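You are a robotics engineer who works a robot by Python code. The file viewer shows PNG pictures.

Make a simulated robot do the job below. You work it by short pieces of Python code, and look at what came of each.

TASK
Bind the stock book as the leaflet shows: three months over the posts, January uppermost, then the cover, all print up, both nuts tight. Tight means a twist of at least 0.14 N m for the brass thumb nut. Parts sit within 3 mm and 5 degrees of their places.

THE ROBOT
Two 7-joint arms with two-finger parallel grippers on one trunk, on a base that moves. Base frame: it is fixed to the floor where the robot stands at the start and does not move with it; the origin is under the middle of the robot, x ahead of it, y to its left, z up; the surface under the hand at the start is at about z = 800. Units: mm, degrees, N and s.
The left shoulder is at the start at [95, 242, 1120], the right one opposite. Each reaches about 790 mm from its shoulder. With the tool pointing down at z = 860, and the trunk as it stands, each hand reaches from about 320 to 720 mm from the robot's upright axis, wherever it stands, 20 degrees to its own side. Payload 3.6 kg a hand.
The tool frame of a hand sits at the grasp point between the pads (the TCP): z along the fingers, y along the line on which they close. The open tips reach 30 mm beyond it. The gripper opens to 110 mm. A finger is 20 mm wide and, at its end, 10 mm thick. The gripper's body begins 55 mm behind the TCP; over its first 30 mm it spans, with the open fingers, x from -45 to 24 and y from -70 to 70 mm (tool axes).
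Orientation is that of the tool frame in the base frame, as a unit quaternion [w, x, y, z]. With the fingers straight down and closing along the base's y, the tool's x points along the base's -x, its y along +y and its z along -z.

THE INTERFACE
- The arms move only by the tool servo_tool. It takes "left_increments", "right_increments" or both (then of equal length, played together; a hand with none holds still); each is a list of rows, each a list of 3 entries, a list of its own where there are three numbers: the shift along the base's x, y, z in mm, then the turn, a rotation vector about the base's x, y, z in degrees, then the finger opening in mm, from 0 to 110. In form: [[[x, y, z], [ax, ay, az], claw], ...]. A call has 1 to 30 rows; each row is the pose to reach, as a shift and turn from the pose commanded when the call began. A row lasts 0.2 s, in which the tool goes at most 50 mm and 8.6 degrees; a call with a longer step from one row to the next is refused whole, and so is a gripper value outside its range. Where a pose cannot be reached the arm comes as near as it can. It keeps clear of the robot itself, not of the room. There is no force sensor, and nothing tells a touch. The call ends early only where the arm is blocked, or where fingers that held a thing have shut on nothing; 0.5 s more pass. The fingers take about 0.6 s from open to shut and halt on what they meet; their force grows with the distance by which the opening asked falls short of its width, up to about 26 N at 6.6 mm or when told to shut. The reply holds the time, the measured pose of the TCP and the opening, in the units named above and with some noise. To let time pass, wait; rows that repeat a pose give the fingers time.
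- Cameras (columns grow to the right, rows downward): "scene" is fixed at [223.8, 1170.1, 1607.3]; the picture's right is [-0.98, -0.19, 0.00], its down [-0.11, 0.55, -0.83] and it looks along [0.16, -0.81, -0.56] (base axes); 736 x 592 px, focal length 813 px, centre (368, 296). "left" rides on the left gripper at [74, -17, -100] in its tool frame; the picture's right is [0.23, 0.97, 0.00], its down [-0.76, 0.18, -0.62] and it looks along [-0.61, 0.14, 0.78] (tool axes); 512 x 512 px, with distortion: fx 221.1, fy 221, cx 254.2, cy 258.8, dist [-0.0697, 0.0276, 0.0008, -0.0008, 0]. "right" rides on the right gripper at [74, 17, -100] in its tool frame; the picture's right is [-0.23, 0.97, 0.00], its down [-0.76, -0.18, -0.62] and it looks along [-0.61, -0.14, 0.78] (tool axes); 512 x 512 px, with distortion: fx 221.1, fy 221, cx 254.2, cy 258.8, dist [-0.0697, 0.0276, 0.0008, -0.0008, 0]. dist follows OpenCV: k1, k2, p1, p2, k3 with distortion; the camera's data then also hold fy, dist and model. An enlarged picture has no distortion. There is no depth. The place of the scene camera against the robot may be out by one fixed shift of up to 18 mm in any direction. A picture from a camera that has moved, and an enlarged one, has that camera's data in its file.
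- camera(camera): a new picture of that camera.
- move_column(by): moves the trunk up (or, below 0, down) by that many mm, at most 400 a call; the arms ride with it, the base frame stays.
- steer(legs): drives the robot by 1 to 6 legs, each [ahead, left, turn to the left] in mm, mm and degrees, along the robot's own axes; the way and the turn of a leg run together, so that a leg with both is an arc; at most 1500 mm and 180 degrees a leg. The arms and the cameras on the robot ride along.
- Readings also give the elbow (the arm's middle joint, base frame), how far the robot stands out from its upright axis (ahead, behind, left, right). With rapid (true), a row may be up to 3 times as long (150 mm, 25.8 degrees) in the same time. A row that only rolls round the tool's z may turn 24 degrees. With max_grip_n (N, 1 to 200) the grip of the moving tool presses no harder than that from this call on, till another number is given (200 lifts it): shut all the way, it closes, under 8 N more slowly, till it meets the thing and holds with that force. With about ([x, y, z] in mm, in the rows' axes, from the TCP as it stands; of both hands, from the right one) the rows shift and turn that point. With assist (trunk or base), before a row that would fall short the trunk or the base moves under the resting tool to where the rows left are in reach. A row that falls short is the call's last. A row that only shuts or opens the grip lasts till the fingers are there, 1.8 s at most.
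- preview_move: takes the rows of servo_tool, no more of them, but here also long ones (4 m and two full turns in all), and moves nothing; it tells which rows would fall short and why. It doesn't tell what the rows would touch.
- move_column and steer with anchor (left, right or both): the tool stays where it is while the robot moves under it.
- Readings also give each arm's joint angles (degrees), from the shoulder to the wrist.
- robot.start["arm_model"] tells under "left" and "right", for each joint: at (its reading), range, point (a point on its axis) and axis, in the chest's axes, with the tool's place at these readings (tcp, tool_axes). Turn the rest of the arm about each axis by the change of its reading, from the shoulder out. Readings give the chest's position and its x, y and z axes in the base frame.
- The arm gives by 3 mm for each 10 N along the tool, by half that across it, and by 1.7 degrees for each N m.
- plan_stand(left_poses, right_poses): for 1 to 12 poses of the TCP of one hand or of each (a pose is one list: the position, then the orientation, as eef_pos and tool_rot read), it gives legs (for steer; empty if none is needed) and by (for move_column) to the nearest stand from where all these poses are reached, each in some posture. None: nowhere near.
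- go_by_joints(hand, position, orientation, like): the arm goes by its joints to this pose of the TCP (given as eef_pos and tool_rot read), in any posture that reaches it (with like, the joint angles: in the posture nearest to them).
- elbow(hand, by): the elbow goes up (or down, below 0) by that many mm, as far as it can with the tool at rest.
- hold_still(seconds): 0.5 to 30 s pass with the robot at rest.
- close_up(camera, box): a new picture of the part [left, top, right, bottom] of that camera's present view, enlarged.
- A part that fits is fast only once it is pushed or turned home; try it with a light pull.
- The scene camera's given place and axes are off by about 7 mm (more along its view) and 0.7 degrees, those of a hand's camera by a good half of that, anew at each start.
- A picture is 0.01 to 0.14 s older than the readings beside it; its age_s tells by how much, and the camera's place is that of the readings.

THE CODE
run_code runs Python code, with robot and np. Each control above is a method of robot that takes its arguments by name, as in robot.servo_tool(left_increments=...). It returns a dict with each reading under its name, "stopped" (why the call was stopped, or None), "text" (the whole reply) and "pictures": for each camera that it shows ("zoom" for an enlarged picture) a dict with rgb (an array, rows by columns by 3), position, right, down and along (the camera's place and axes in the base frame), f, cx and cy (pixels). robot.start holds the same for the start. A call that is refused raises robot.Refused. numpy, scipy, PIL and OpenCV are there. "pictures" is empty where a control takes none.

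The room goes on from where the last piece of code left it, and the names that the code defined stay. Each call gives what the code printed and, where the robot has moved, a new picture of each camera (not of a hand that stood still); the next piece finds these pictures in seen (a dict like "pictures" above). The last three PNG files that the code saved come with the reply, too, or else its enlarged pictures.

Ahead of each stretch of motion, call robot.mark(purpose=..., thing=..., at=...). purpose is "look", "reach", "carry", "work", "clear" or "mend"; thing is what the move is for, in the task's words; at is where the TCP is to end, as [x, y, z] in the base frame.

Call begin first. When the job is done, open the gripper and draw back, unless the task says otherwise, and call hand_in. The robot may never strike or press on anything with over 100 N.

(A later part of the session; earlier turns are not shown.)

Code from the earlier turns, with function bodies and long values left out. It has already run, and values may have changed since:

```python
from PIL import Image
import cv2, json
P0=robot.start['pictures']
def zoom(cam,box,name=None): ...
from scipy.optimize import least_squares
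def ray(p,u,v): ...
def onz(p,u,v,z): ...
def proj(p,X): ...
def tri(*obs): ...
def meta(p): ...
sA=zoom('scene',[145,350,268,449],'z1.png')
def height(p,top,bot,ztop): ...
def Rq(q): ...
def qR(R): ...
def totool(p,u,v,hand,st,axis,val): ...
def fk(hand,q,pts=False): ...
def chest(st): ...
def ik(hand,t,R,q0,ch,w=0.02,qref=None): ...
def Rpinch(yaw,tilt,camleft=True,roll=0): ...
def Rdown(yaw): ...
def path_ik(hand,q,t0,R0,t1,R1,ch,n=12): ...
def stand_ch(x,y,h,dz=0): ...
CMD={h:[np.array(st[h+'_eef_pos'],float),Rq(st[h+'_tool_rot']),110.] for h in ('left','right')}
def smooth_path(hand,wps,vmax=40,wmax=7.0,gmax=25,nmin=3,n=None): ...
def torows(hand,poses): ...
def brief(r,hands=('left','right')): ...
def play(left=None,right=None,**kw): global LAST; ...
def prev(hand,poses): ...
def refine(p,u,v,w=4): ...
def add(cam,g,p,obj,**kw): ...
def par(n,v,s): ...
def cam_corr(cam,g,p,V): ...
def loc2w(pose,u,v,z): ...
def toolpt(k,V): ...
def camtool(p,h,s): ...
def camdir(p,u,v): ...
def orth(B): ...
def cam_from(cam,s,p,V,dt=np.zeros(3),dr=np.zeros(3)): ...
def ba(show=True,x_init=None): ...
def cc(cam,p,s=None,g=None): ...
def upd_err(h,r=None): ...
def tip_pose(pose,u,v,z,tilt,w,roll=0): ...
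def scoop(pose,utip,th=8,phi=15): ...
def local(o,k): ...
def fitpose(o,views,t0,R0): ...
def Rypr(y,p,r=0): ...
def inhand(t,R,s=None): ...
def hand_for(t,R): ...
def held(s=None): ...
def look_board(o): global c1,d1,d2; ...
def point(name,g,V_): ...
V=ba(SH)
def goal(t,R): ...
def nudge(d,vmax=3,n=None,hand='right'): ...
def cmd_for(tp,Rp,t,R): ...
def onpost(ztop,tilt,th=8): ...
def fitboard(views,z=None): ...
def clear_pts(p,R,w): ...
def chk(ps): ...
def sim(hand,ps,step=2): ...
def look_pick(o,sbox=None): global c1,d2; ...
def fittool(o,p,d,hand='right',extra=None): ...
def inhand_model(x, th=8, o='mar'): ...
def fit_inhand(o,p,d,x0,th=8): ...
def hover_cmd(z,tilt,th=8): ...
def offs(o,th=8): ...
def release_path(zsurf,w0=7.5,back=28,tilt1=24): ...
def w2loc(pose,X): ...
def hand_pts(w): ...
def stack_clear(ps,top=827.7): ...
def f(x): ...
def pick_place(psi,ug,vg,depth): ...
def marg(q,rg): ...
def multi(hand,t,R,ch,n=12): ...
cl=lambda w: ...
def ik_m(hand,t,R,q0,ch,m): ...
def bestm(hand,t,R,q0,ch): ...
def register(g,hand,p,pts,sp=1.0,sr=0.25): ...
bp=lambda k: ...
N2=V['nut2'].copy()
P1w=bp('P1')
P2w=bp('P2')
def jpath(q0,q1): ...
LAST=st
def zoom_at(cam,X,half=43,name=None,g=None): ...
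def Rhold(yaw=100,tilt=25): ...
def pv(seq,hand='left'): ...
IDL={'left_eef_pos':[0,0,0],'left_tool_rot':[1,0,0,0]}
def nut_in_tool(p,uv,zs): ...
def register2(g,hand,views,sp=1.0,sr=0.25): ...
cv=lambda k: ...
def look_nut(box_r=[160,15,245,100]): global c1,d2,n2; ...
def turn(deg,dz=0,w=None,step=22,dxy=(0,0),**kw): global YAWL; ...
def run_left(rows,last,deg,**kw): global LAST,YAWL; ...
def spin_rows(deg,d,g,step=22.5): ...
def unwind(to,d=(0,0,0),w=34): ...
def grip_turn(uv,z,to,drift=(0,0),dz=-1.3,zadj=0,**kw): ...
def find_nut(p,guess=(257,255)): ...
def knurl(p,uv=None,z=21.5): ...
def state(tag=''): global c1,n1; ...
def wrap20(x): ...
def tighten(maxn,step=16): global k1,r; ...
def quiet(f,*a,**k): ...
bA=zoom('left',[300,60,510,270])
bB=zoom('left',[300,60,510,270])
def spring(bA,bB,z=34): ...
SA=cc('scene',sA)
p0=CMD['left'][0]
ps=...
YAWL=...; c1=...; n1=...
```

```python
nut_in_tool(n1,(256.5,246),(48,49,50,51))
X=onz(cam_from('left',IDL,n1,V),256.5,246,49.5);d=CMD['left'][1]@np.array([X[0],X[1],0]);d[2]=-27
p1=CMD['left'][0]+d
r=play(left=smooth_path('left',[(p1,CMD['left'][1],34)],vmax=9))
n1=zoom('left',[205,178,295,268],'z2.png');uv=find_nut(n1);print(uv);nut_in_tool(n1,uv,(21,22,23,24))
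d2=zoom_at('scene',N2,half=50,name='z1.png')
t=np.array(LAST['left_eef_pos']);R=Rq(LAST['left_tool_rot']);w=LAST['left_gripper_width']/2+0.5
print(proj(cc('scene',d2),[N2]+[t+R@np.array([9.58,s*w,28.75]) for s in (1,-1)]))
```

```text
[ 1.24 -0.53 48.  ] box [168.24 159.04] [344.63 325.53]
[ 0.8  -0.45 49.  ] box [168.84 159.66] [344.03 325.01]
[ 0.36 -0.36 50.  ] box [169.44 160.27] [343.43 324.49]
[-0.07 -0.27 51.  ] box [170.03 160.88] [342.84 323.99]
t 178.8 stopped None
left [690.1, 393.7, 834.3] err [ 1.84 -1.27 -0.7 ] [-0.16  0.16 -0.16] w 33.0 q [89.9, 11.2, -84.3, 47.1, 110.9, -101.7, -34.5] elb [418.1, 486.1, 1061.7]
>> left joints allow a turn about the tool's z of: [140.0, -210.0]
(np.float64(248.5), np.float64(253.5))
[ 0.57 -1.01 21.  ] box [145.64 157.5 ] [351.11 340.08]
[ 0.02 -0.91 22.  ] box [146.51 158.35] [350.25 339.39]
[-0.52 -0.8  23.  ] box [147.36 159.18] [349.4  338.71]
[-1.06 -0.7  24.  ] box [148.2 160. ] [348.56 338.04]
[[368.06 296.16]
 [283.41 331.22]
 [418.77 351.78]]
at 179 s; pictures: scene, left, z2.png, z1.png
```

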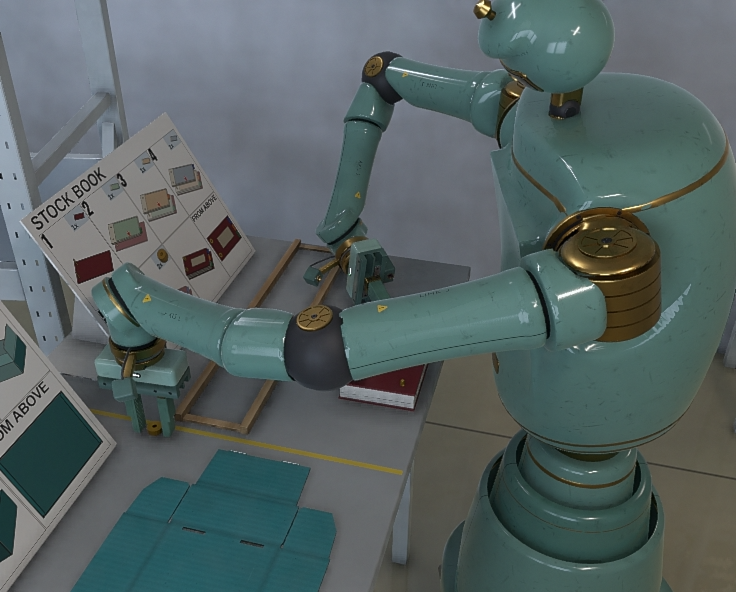

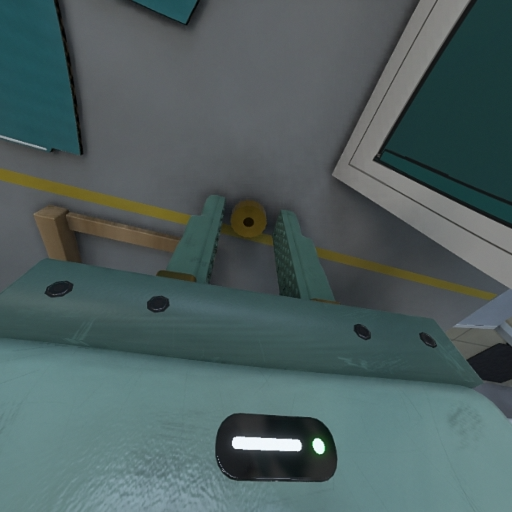

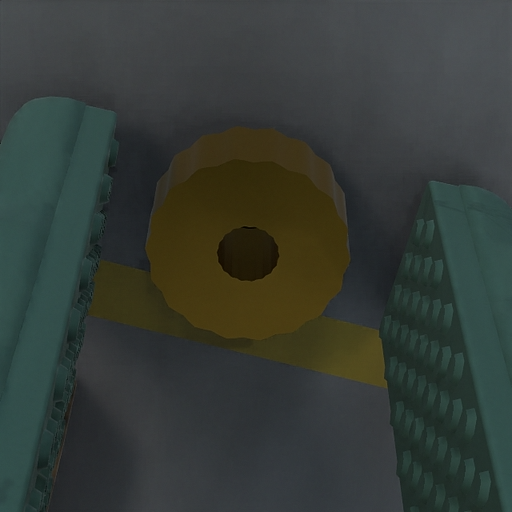

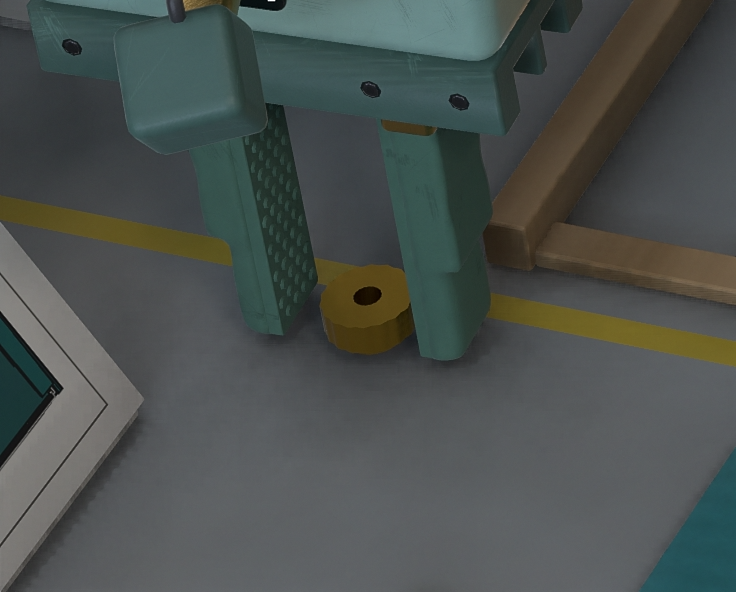

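```python
X=onz(cam_from('left',IDL,n1,V),*uv,22);d=CMD['left'][1]@np.array([X[0],X[1],0]);d[2]=-0.4
p1=CMD['left'][0]+d;R1=CMD['left'][1]
robot.mark(purpose='reach',thing='second brass thumb nut',at=p1.tolist())
r=play(left=[(p1,R1,27),(p1,R1,24),(p1,R1,0)])
n1=zoom('left',[205,178,295,268],'z2.png');uv=find_nut(n1);print(uv);nut_in_tool(n1,uv,(21,22))
P1w=P1w+[0.5,0.8,0]
ps=smooth_path('left',[(p1+[-5,-1,40],Rdown(-86),0),([520,335,897],Rdown(-55),0),([P1w[0]+0.5,P1w[1],890],Rdown(-24),0)],vmax=22,wmax=7)
if 19<r['left_gripper_width']<23 and prev('left',ps) and len(ps)<=30:
    robot.mark(purpose='carry',thing='second brass thumb nut',at=[P1w[0],P1w[1],872])
    r=play(left=ps);YAWL=-24.
    n2=zoom('left',[60,60,400,320],'z2.png');print(proj(cc('left',n2),[P1w,P2w+[0,0,4.4],cv('L3'),cv('L4'),cv('C4'),cv('C3')]))
    RBOX=[172,90,257,175]
    c1=zoom('right',RBOX,'z3.png');print(proj(cc('right',c1,g='R9'),[P1w]))
    d2=zoom('scene',[320,310,443,409],'z1.png')
```

```text
t 180.1 stopped None
left [687.6, 393.1, 834.8] err [ 0.25 -1.89  0.2 ] [-0.32  0.16 -0.16] w 21.0 q [89.9, 11.5, -84.3, 47.7, 110.9, -101.7, -34.2] elb [417.7, 485.5, 1058.0]
>> left joints allow a turn about the tool's z of: [140.0, -210.0]
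(np.float64(257.5), np.float64(253.5))
[ 0.78 -0.07 21.  ] box [154.69 157.51] [360.13 340.08]
[ 0.24  0.04 22.  ] box [155.56 158.35] [359.27 339.39]
24 every row is in reach
t 185.1 stopped None
left [362.5, 258.7, 889.5] err [-0.32  0.3  -0.5 ] [-0.2   0.16 -0.01] w 21.0 q [109.1, 21.2, -105.5, 136.9, 112.0, -90.8, 106.5] elb [399.1, 538.7, 1150.9]
>> left joints allow a turn about the tool's z of: [290.0, 0.0]
[[285.48 280.54]
 [301.82 389.46]
 [237.55 371.26]
 [215.17 301.19]
 [313.67 222.02]
 [330.02 397.39]]
[[253.18 247.97]]
at 185 s; pictures: scene, left, z2.png, z3.png, z1.png
```

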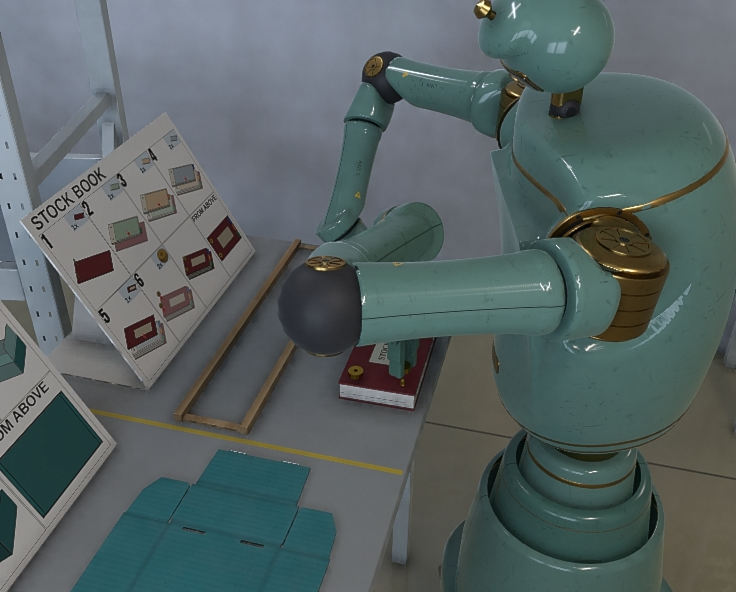

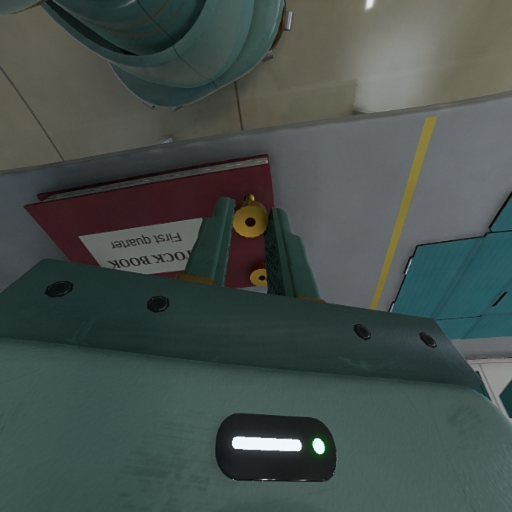

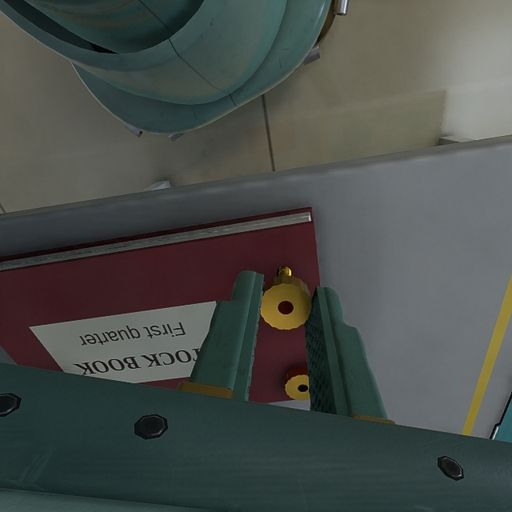

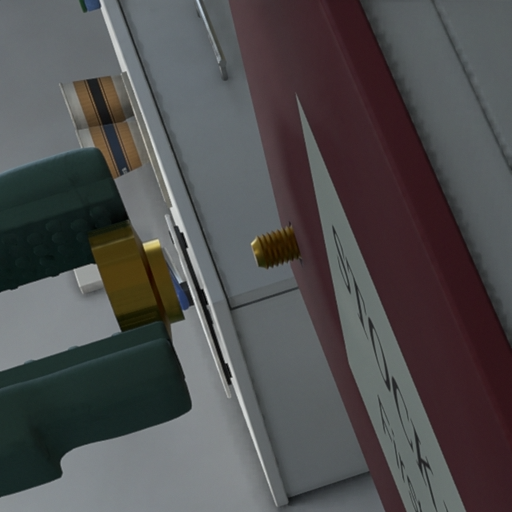

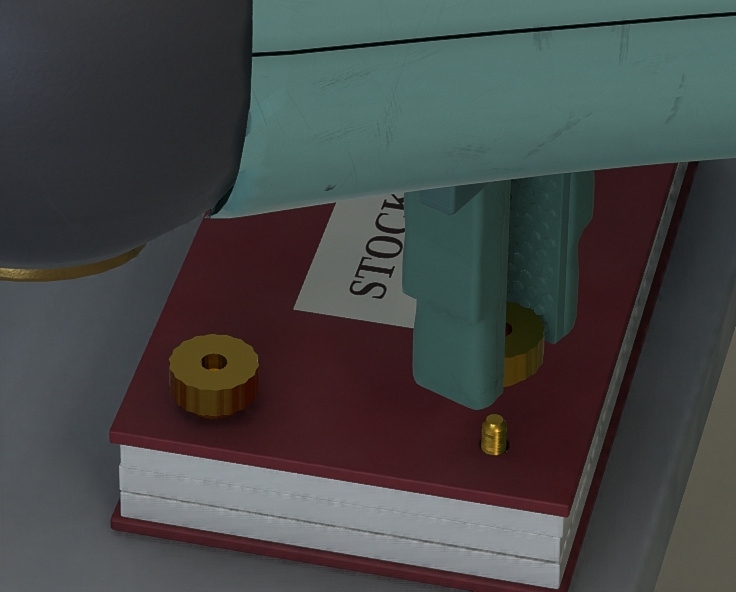

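```python
n1=zoom('left',[205,165,295,255],'z2.png')
CS=cc('scene',d2);CR=cc('right',c1,g='R9')
def rel_offset(sc_nut,sc_post,r_nut,r_post):
    def f(x):
        a=(proj(CS,P1w+x+[0,0,12])[0]-proj(CS,P1w)[0])-(np.array(sc_nut)-sc_post)
        b=(proj(CR,P1w+x)[0]-proj(CR,P1w)[0])-(np.array(r_nut)-r_post)
        return np.r_[a,b]
    s=least_squares(f,[0,0,10.]);print('offset',s.x,'res',s.fun.round(1));return s.x
off=rel_offset((499.3,329),(494.5,420),(172,279.5),(255,252.5))
CT=cam_from('left',IDL,n1,V);Rt=CMD['left'][1]
print('post base would be at',proj(CT,np.array([0.24,0.04,34])+Rt.T@(-off-[0,0,7.6])))
```

```text
offset [-0.53  0.64 16.63] res [ 0.3 -0.3  0.1 -0.3]
post base would be at [[255.43 197.3 ]]
at 185 s; pictures: z2.png
```

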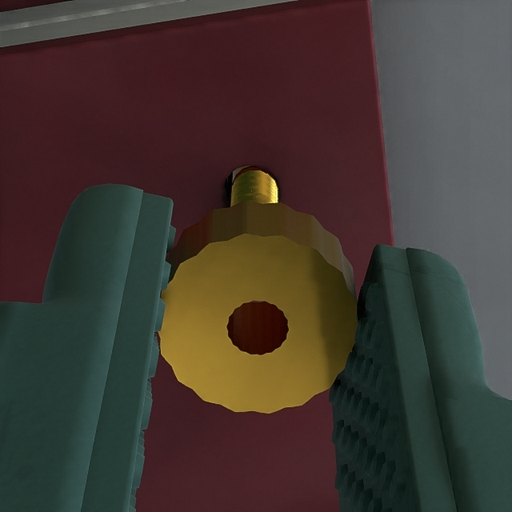

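```python
p1=CMD['left'][0]-off+[-0.2,0,1.3]
r=play(left=smooth_path('left',[(p1,CMD['left'][1],0)],vmax=6))
c1=zoom('right',RBOX,'z3.png');d2=zoom('scene',[320,310,443,409],'z1.png')
print(pv([(CMD['left'][0]-[0,0,6],YAWL),(CMD['left'][0]-[0,0,6],-150),(CMD['left'][0]-[0,0,8],-300),(CMD['left'][0]-[0,0,8],-150),(CMD['left'][0]-[0,0,8],-22)]))
```

```text
t 186.2 stopped None
left [363.1, 256.9, 875.5] err [-0.05 -0.85  0.83] [-0.2   0.16 -0.01] w 21.0 q [107.1, 20.7, -107.0, 136.3, 109.0, -90.4, 106.8] elb [404.3, 534.6, 1140.3]
>> left joints allow a turn about the tool's z of: [290.0, 0.0]
every row is in reach
at 186 s; pictures: scene, left, z3.png, z1.png
```

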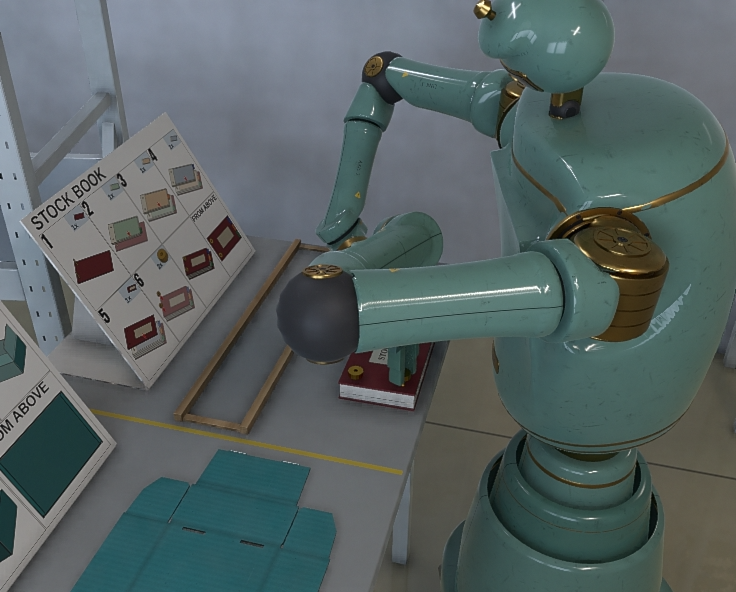

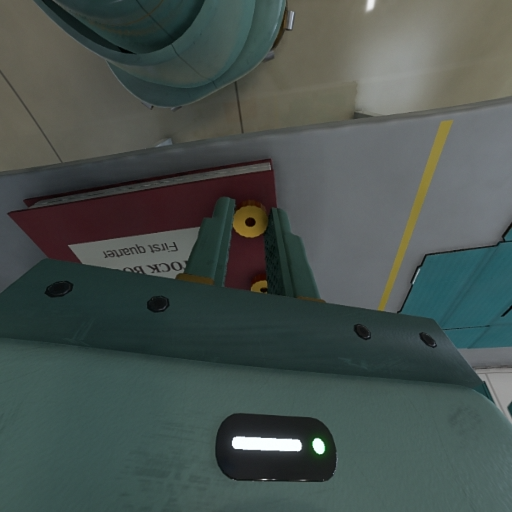

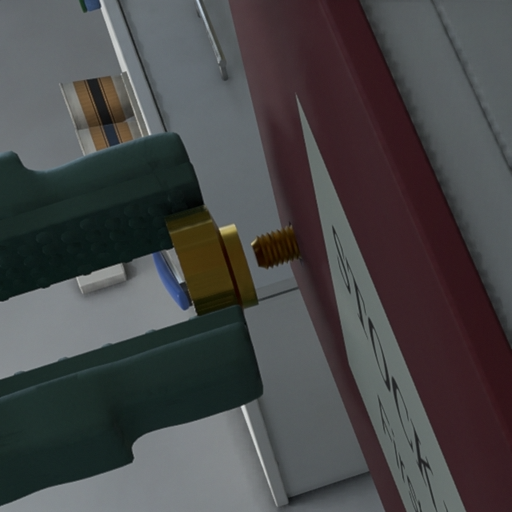

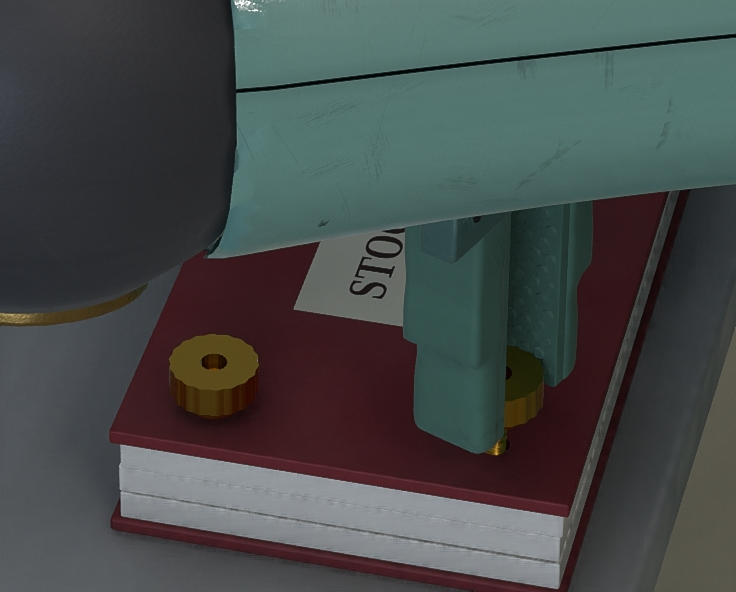

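```python
off=rel_offset((499,373),(494.5,420),(246,264.5),(255,252.5))
pa=CMD['left'][0]-[off[0],off[1],0.8];pb=CMD['left'][0]-off-[0,0,4.8]
R1=CMD['left'][1]
robot.mark(purpose='carry',thing='second brass thumb nut',at=pb.tolist())
r=play(left=[(pa,R1,0),(pa*0.7+pb*0.3,R1,0),(pa*0.35+pb*0.65,R1,0),(pa*0.1+pb*0.9,R1,0),(pb,R1,0)])
d2=zoom('scene',[320,310,443,409],'z1.png');k1=state()
```

```text
offset [-0.83 -0.97  2.23] res [ 1.2 -1.1  0.4 -1.1]
t 187.5 stopped None
left [364.0, 257.9, 871.0] err [ 0.03 -0.82  3.36] [-0.2   0.16 -0.01] w 21.0 q [106.2, 20.9, -107.7, 135.9, 107.7, -90.3, 106.4] elb [403.6, 534.5, 1133.8]
>> left joints allow a turn about the tool's z of: [290.0, 0.0]
 yaw -24.0 nut [257.5 252.5] knurl (0.7, 0.087)
at 188 s; pictures: scene, left, z1.png, z2.png, z3.png
```

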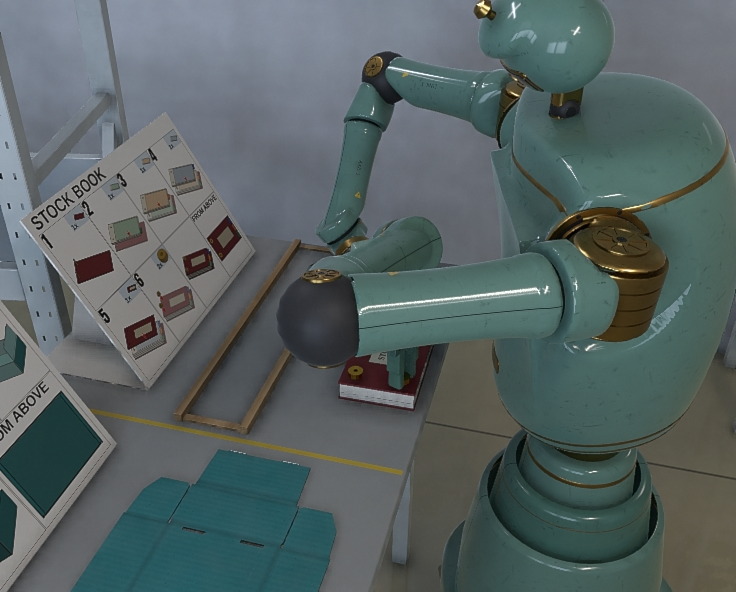

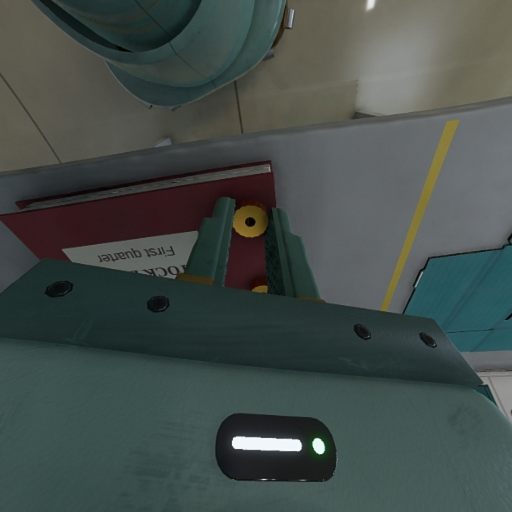

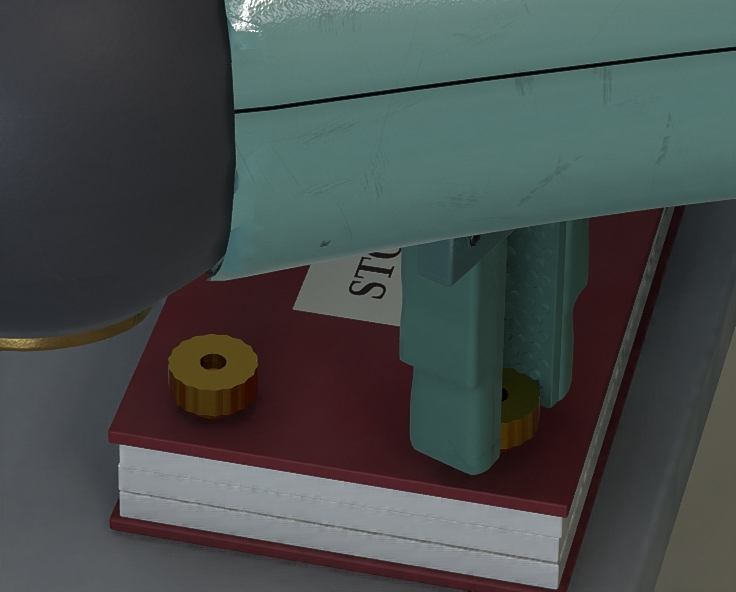

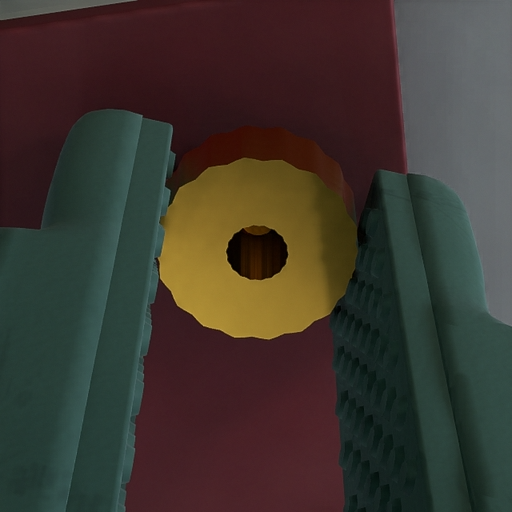

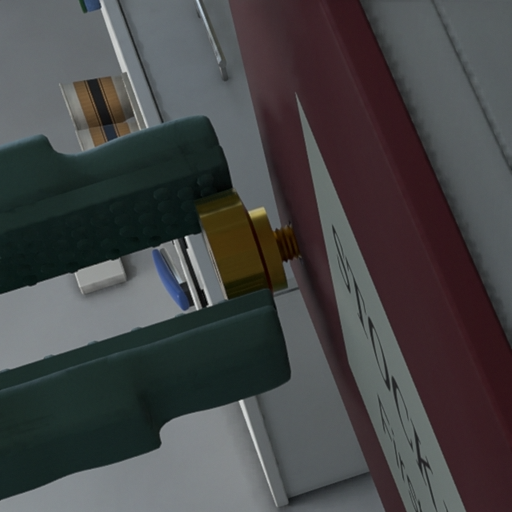

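```python
robot.mark(purpose='work',thing='second brass thumb nut',at=(CMD['left'][0]-[0,0,2]).tolist())
hist=[c1]
r=quiet(turn,-280,-0.6,dxy=(-0.5,0))
k2=state();hist.append(c1)
```

```text
t 190.9 stopped None
left [364.4, 259.6, 869.0] err [0.93 0.88 1.96] [ 0.21 -0.15  0.36] w 21.0 q [73.4, 22.8, -79.9, 135.9, 121.7, -137.2, -155.9] elb [365.8, 537.2, 983.7]

 yaw -304.0 nut [257.5 254.5] knurl (0.4, 0.088)
at 191 s; pictures: scene, left, z2.png, z3.png
```

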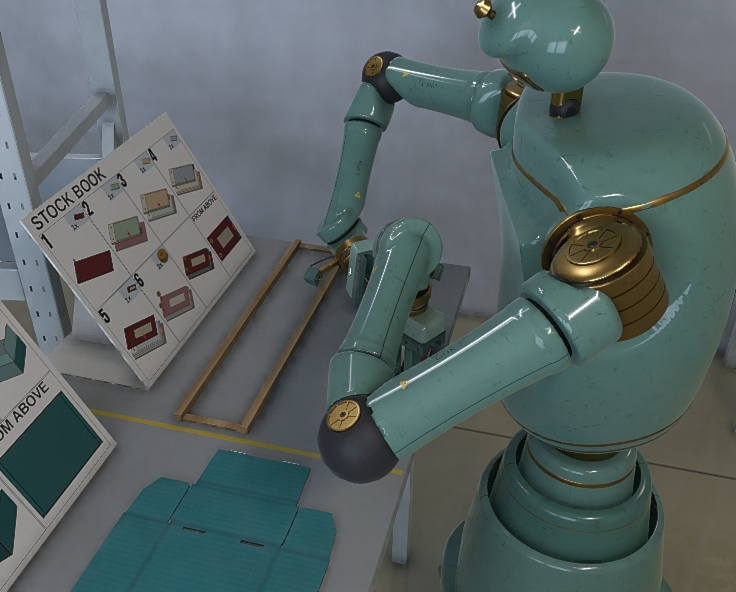

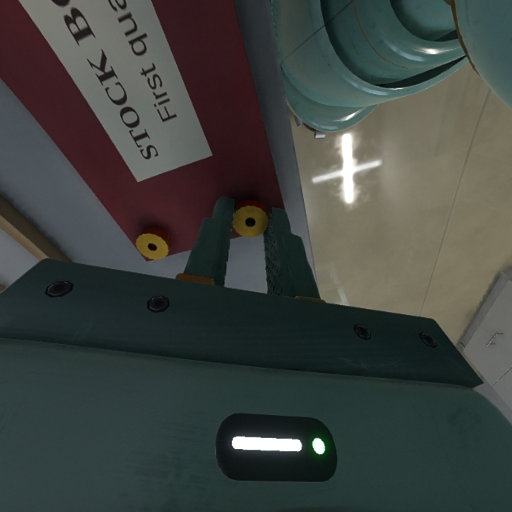

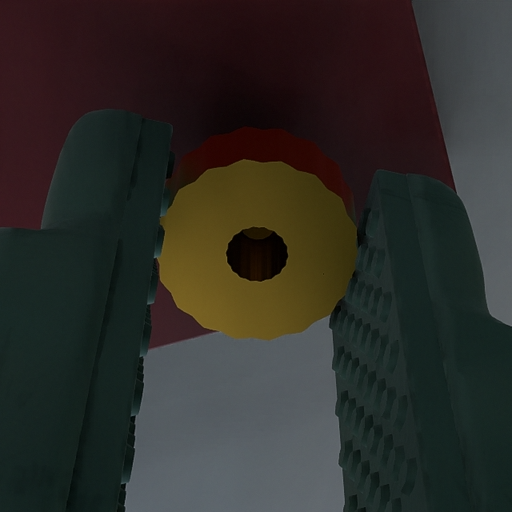

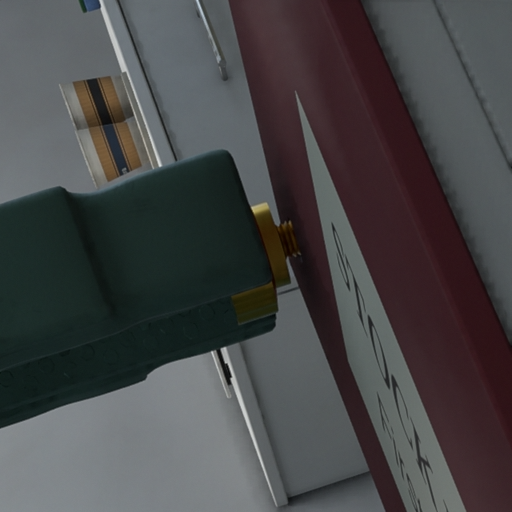

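```python
def cycle(dz_open,to=-304,back=-24):
    global r,k1
    r=quiet(unwind,back,(0.3,0,dz_open))
    if r['stopped']: return False
    k1=state('open');uv=find_nut(n1);opn=n1
    if np.hypot(uv[0]-257,uv[1]-256)>35: print('nut far off');return False
    r=quiet(grip_turn,uv,21.7,to,drift=(-0.3,0),dz=(to-back)/360.)
    k2=state('turned');print('lag',wrap20(k1-k2));k1=k2;hist.append(c1)
    Image.fromarray(np.hstack([opn['rgb'],n1['rgb']])).save('z2.png')
    return not r['stopped'] and 19.5<r['left_gripper_width']<22.5
print(cycle(1.8))
```

```text
t 194.5 stopped None
left [363.9, 258.8, 868.3] err [ 0.13  0.08 -0.54] [0.   0.   0.35] w 33.8 q [106.3, 20.6, -107.9, 135.8, 107.6, -90.3, 106.8] elb [405.0, 536.1, 1135.6]

open yaw -24.0 nut [255.5 256.5] knurl (0.4, 0.087)
centre by [-0.05 -0.11  0.  ]
t 198.7 stopped None
left [364.2, 258.7, 868.5] err [0.77 0.09 0.44] [ 0.1   0.05 -0.21] w 20.6 q [74.1, 22.8, -80.4, 136.0, 121.3, -136.1, -156.9] elb [368.1, 538.6, 983.2]

turned yaw -304.0 nut [256.5 254.5] knurl (1.7, 0.085)
lag -1.3000000000000007
True
at 199 s; pictures: scene, z3.png, z2.png
```

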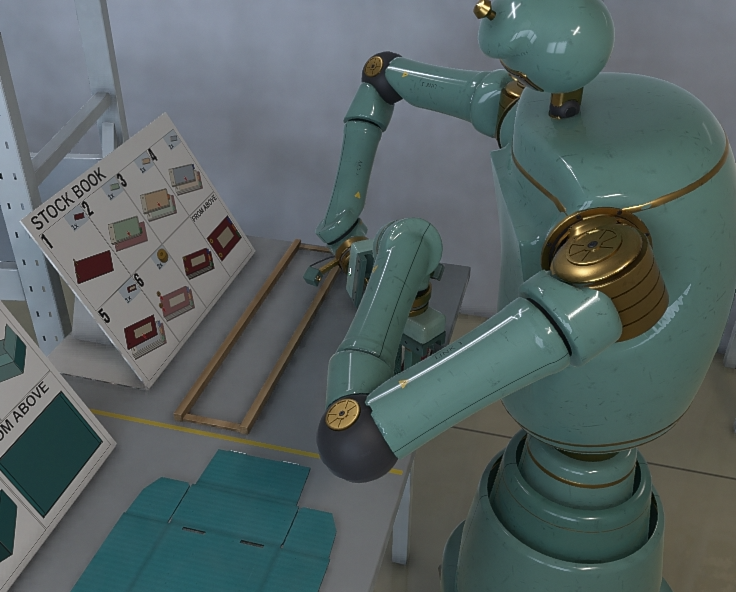

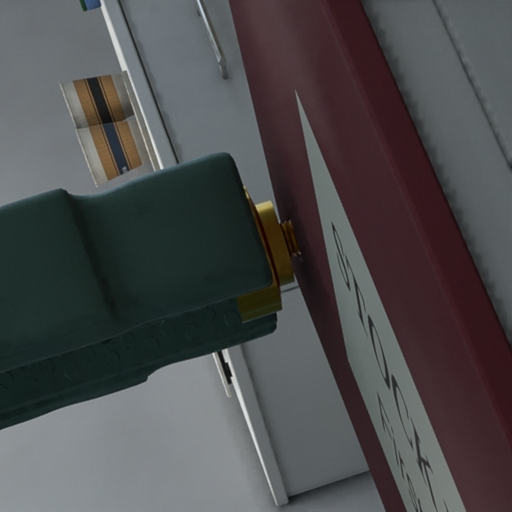

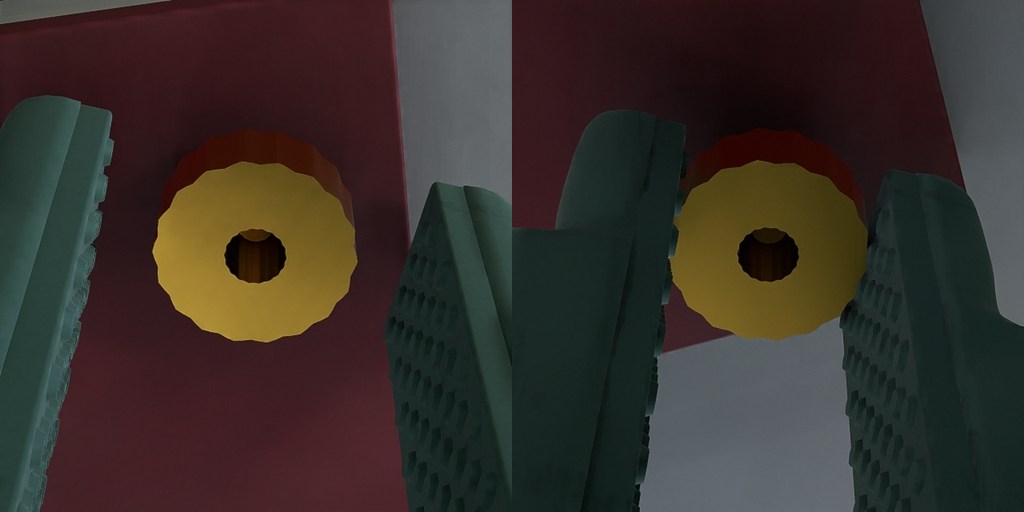

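```python
ok=cycle(-0.7)
if ok: ok=cycle(0)
print(ok)
```

```text
t 202.6 stopped None
left [364.7, 258.5, 867.6] err [ 0.97 -0.11  0.24] [ 0.2  -0.16  0.1 ] w 33.6 q [106.5, 20.4, -108.3, 135.7, 107.3, -89.9, 106.7] elb [402.4, 534.7, 1136.3]

open yaw -24.0 nut [257.5 253.5] knurl (2.0, 0.087)
centre by [-0.36  0.17  0.  ]
t 206.9 stopped None
left [362.5, 258.3, 867.2] err [-0.56 -0.48  0.62] [-0.15  0.05 -0.21] w 20.5 q [73.5, 23.1, -80.3, 135.9, 120.8, -135.9, -157.3] elb [363.9, 541.3, 984.4]

turned yaw -304.0 nut [257.5 257.5] knurl (18.3, 0.083)
lag 3.6999999999999993
t 210.8 stopped None
left [364.4, 258.2, 867.2] err [ 1.04 -0.58  0.62] [0.25 0.06 0.23] w 33.9 q [106.8, 20.1, -108.6, 135.8, 107.3, -89.6, 107.1] elb [404.3, 532.6, 1140.6]

open yaw -24.0 nut [256.5 254.5] knurl (18.6, 0.087)
centre by [-0.27  0.04  0.  ]
t 215.1 stopped None
left [362.1, 258.4, 866.2] err [-0.7  -0.42  0.4 ] [ 0.21 -0.15 -0.05] w 20.8 q [74.6, 22.8, -81.2, 136.1, 120.5, -135.1, -156.9] elb [365.7, 538.5, 984.5]

turned yaw -304.0 nut [254.5 266.5] knurl (18.5, 0.085)
lag 0.10000000000000142
True
at 215 s; pictures: scene, z3.png, z2.png
```

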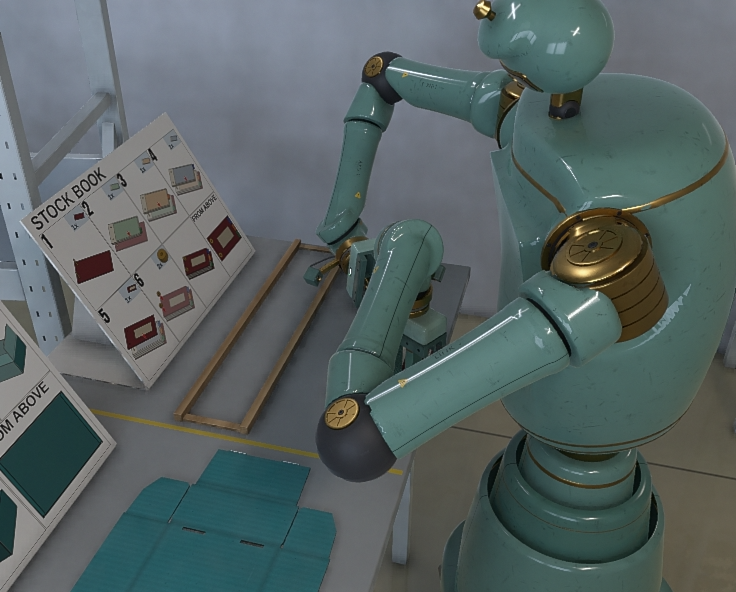

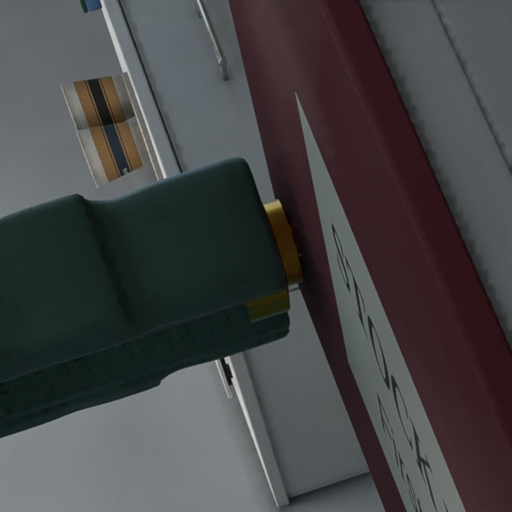

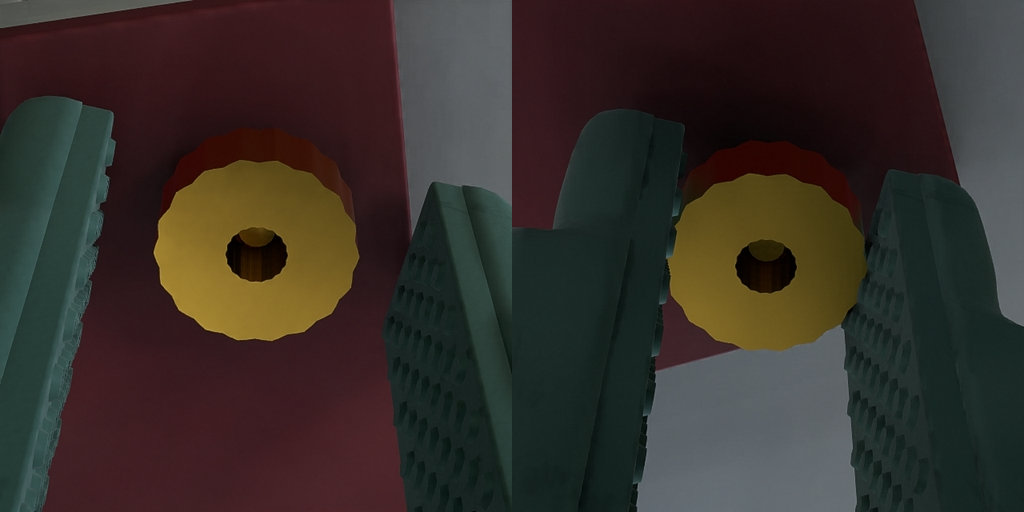

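```python
print(cycle(0.2))
```

```text
t 219.0 stopped None
left [363.6, 259.5, 866.4] err [0.5  0.68 0.4 ] [0.14 0.09 0.35] w 34.0 q [106.0, 20.6, -108.3, 135.7, 107.1, -90.1, 106.8] elb [401.9, 537.1, 1133.3]

open yaw -24.0 nut [259.5 262.5] knurl (18.7, 0.087)
centre by [0.75 0.17 0.  ]
t 223.3 stopped None
left [362.6, 259.8, 865.2] err [-0.95  0.81 -0.02] [ 0.26  0.01 -0.15] w 20.9 q [74.4, 23.1, -81.2, 135.8, 120.3, -134.9, -157.7] elb [365.9, 540.0, 984.5]

turned yaw -304.0 nut [258.5 252.5] knurl (1.7, 0.086)
lag -3.0
True
at 223 s; pictures: scene, z3.png, z2.png
```

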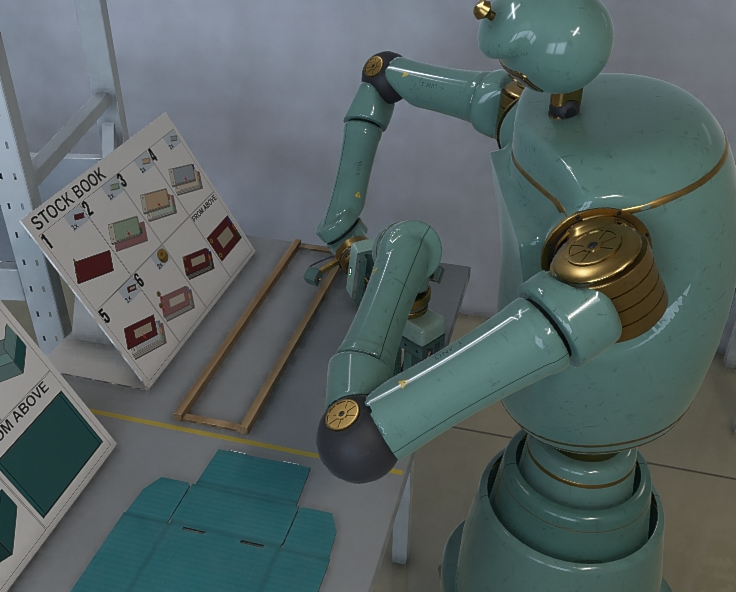

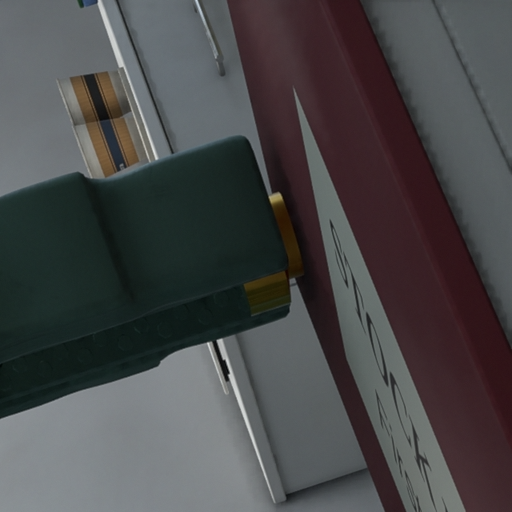

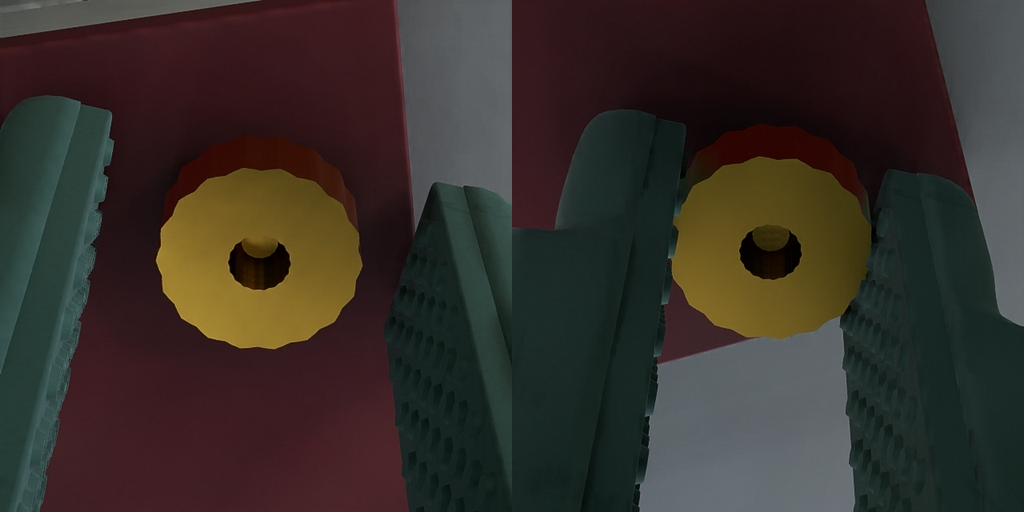

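```python
ok=cycle(0.3,to=-134)
print(ok)
if ok: print(quiet(tighten,4))
```

```text
t 227.1 stopped None
left [365.1, 260.2, 865.6] err [1.25 1.21 0.08] [ 0.06 -0.25  0.23] w 34.5 q [106.2, 20.7, -108.2, 136.0, 107.0, -90.3, 107.1] elb [402.0, 537.3, 1135.5]

open yaw -24.0 nut [250.5 251.5] knurl (1.1, 0.087)
centre by [-0.75 -0.52  0.  ]
t 229.8 stopped None
left [362.6, 258.6, 866.6] err [-0.2   0.13  1.38] [ 0.11  0.04 -0.2 ] w 20.5 q [95.7, 22.6, -99.7, 135.8, 110.0, -103.9, 0.8] elb [395.7, 541.1, 1083.6]

turned yaw -134.0 nut [257.5 250.5] knurl (15.5, 0.061)
lag 5.6
True
t 230.7 stopped None
left [362.5, 258.9, 866.6] err [-0.3   0.43  1.38] [ 0.33  0.09 -0.09] w 20.5 q [93.5, 23.0, -97.6, 135.8, 111.0, -107.1, -14.0] elb [395.0, 544.2, 1069.9]
 yaw -150.0 nut [257.5 250.5] knurl (15.0, 0.063)
   lag 0.5 of 16 w 20.5
t 231.5 stopped None
left [362.9, 258.5, 865.8] err [0.1  0.03 0.58] [-0.14  0.21  0.25] w 20.5 q [91.8, 23.6, -96.1, 135.8, 111.2, -108.8, -29.8] elb [391.5, 550.0, 1067.1]
 yaw -166.0 nut [257.5 252.5] knurl (13.1, 0.068)
   lag 1.9 of 16 w 20.5
t 232.4 stopped None
left [362.9, 258.5, 865.7] err [0.1  0.03 0.48] [ 0.34 -0.01  0.51] w 20.6 q [90.8, 23.3, -95.3, 135.8, 111.9, -111.0, -44.4] elb [393.4, 543.5, 1059.5]
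 yaw -182.0 nut [256.5 252.5] knurl (11.6, 0.08)
   lag 1.5 of 16 w 20.6
t 233.3 stopped None
left [362.9, 258.7, 865.7] err [0.1  0.23 0.48] [0.24 0.08 0.39] w 20.6 q [88.0, 23.7, -93.1, 135.8, 112.6, -114.3, -59.6] elb [383.0, 545.5, 1045.9]
 yaw -198.0 nut [256.5 252.5] knurl (10.2, 0.089)
   lag 1.4 of 16 w 20.6

False
at 233 s; pictures: scene, left, z2.png, z3.png
```

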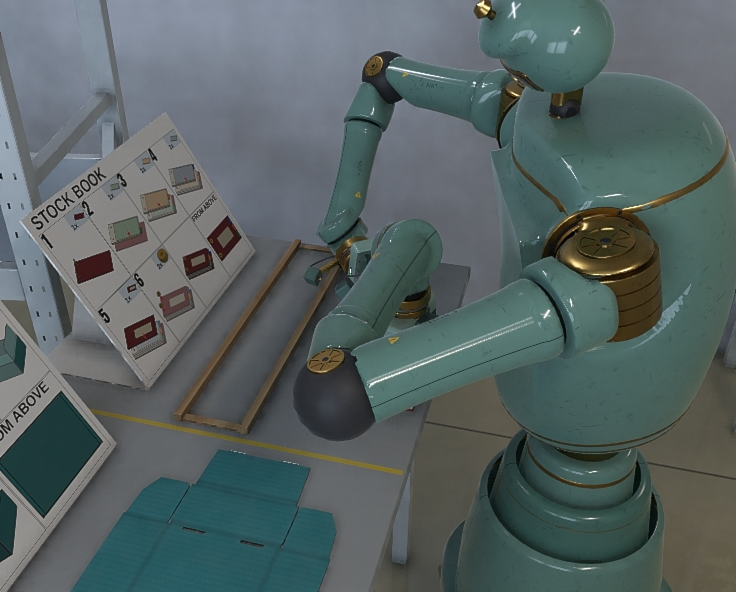

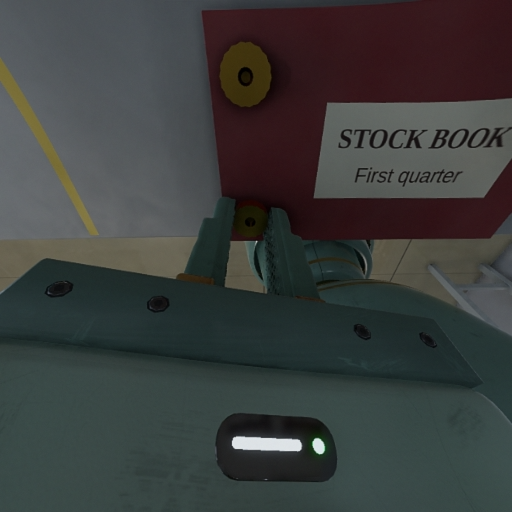

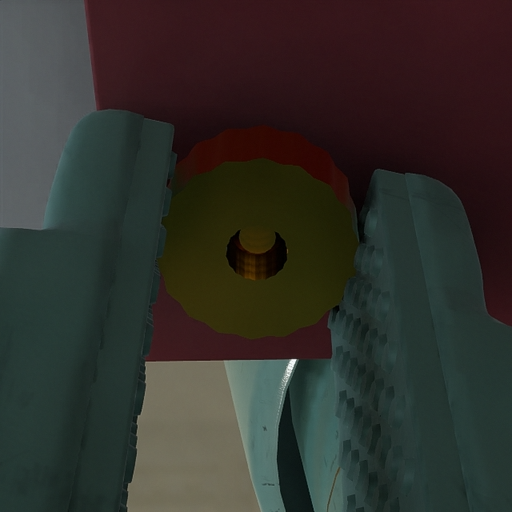

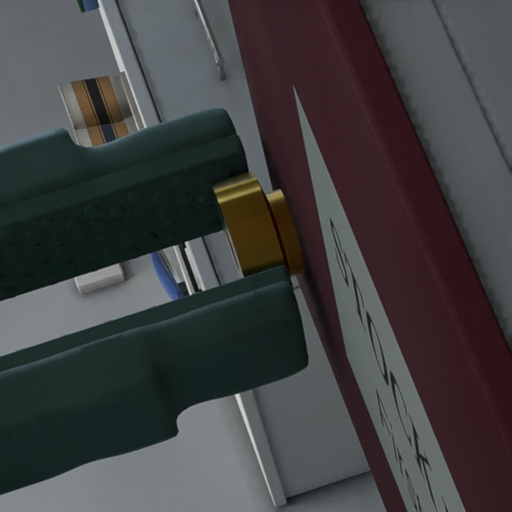

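```python
print(quiet(tighten,5))
```

```text
t 234.3 stopped None
left [363.0, 259.8, 866.9] err [0.2  1.33 1.68] [0.36 0.01 0.28] w 21.3 q [86.7, 23.7, -91.9, 135.9, 113.4, -116.5, -74.8] elb [385.8, 545.8, 1041.5]
 yaw -214.0 nut [258.5 247.5] knurl (19.6, 0.081)
   lag 10.6 of 16 w 21.3
t 235.1 stopped None
left [363.9, 259.4, 866.6] err [1.1  0.93 1.38] [ 0.36 -0.04  0.61] w 20.6 q [84.3, 23.6, -89.8, 135.7, 114.4, -119.8, -89.3] elb [383.0, 545.0, 1031.8]
 yaw -230.0 nut [256.5 255.5] knurl (4.9, 0.086)
   lag 14.7 of 16 w 20.6

True
at 235 s; pictures: scene, left, z2.png, z3.png
```

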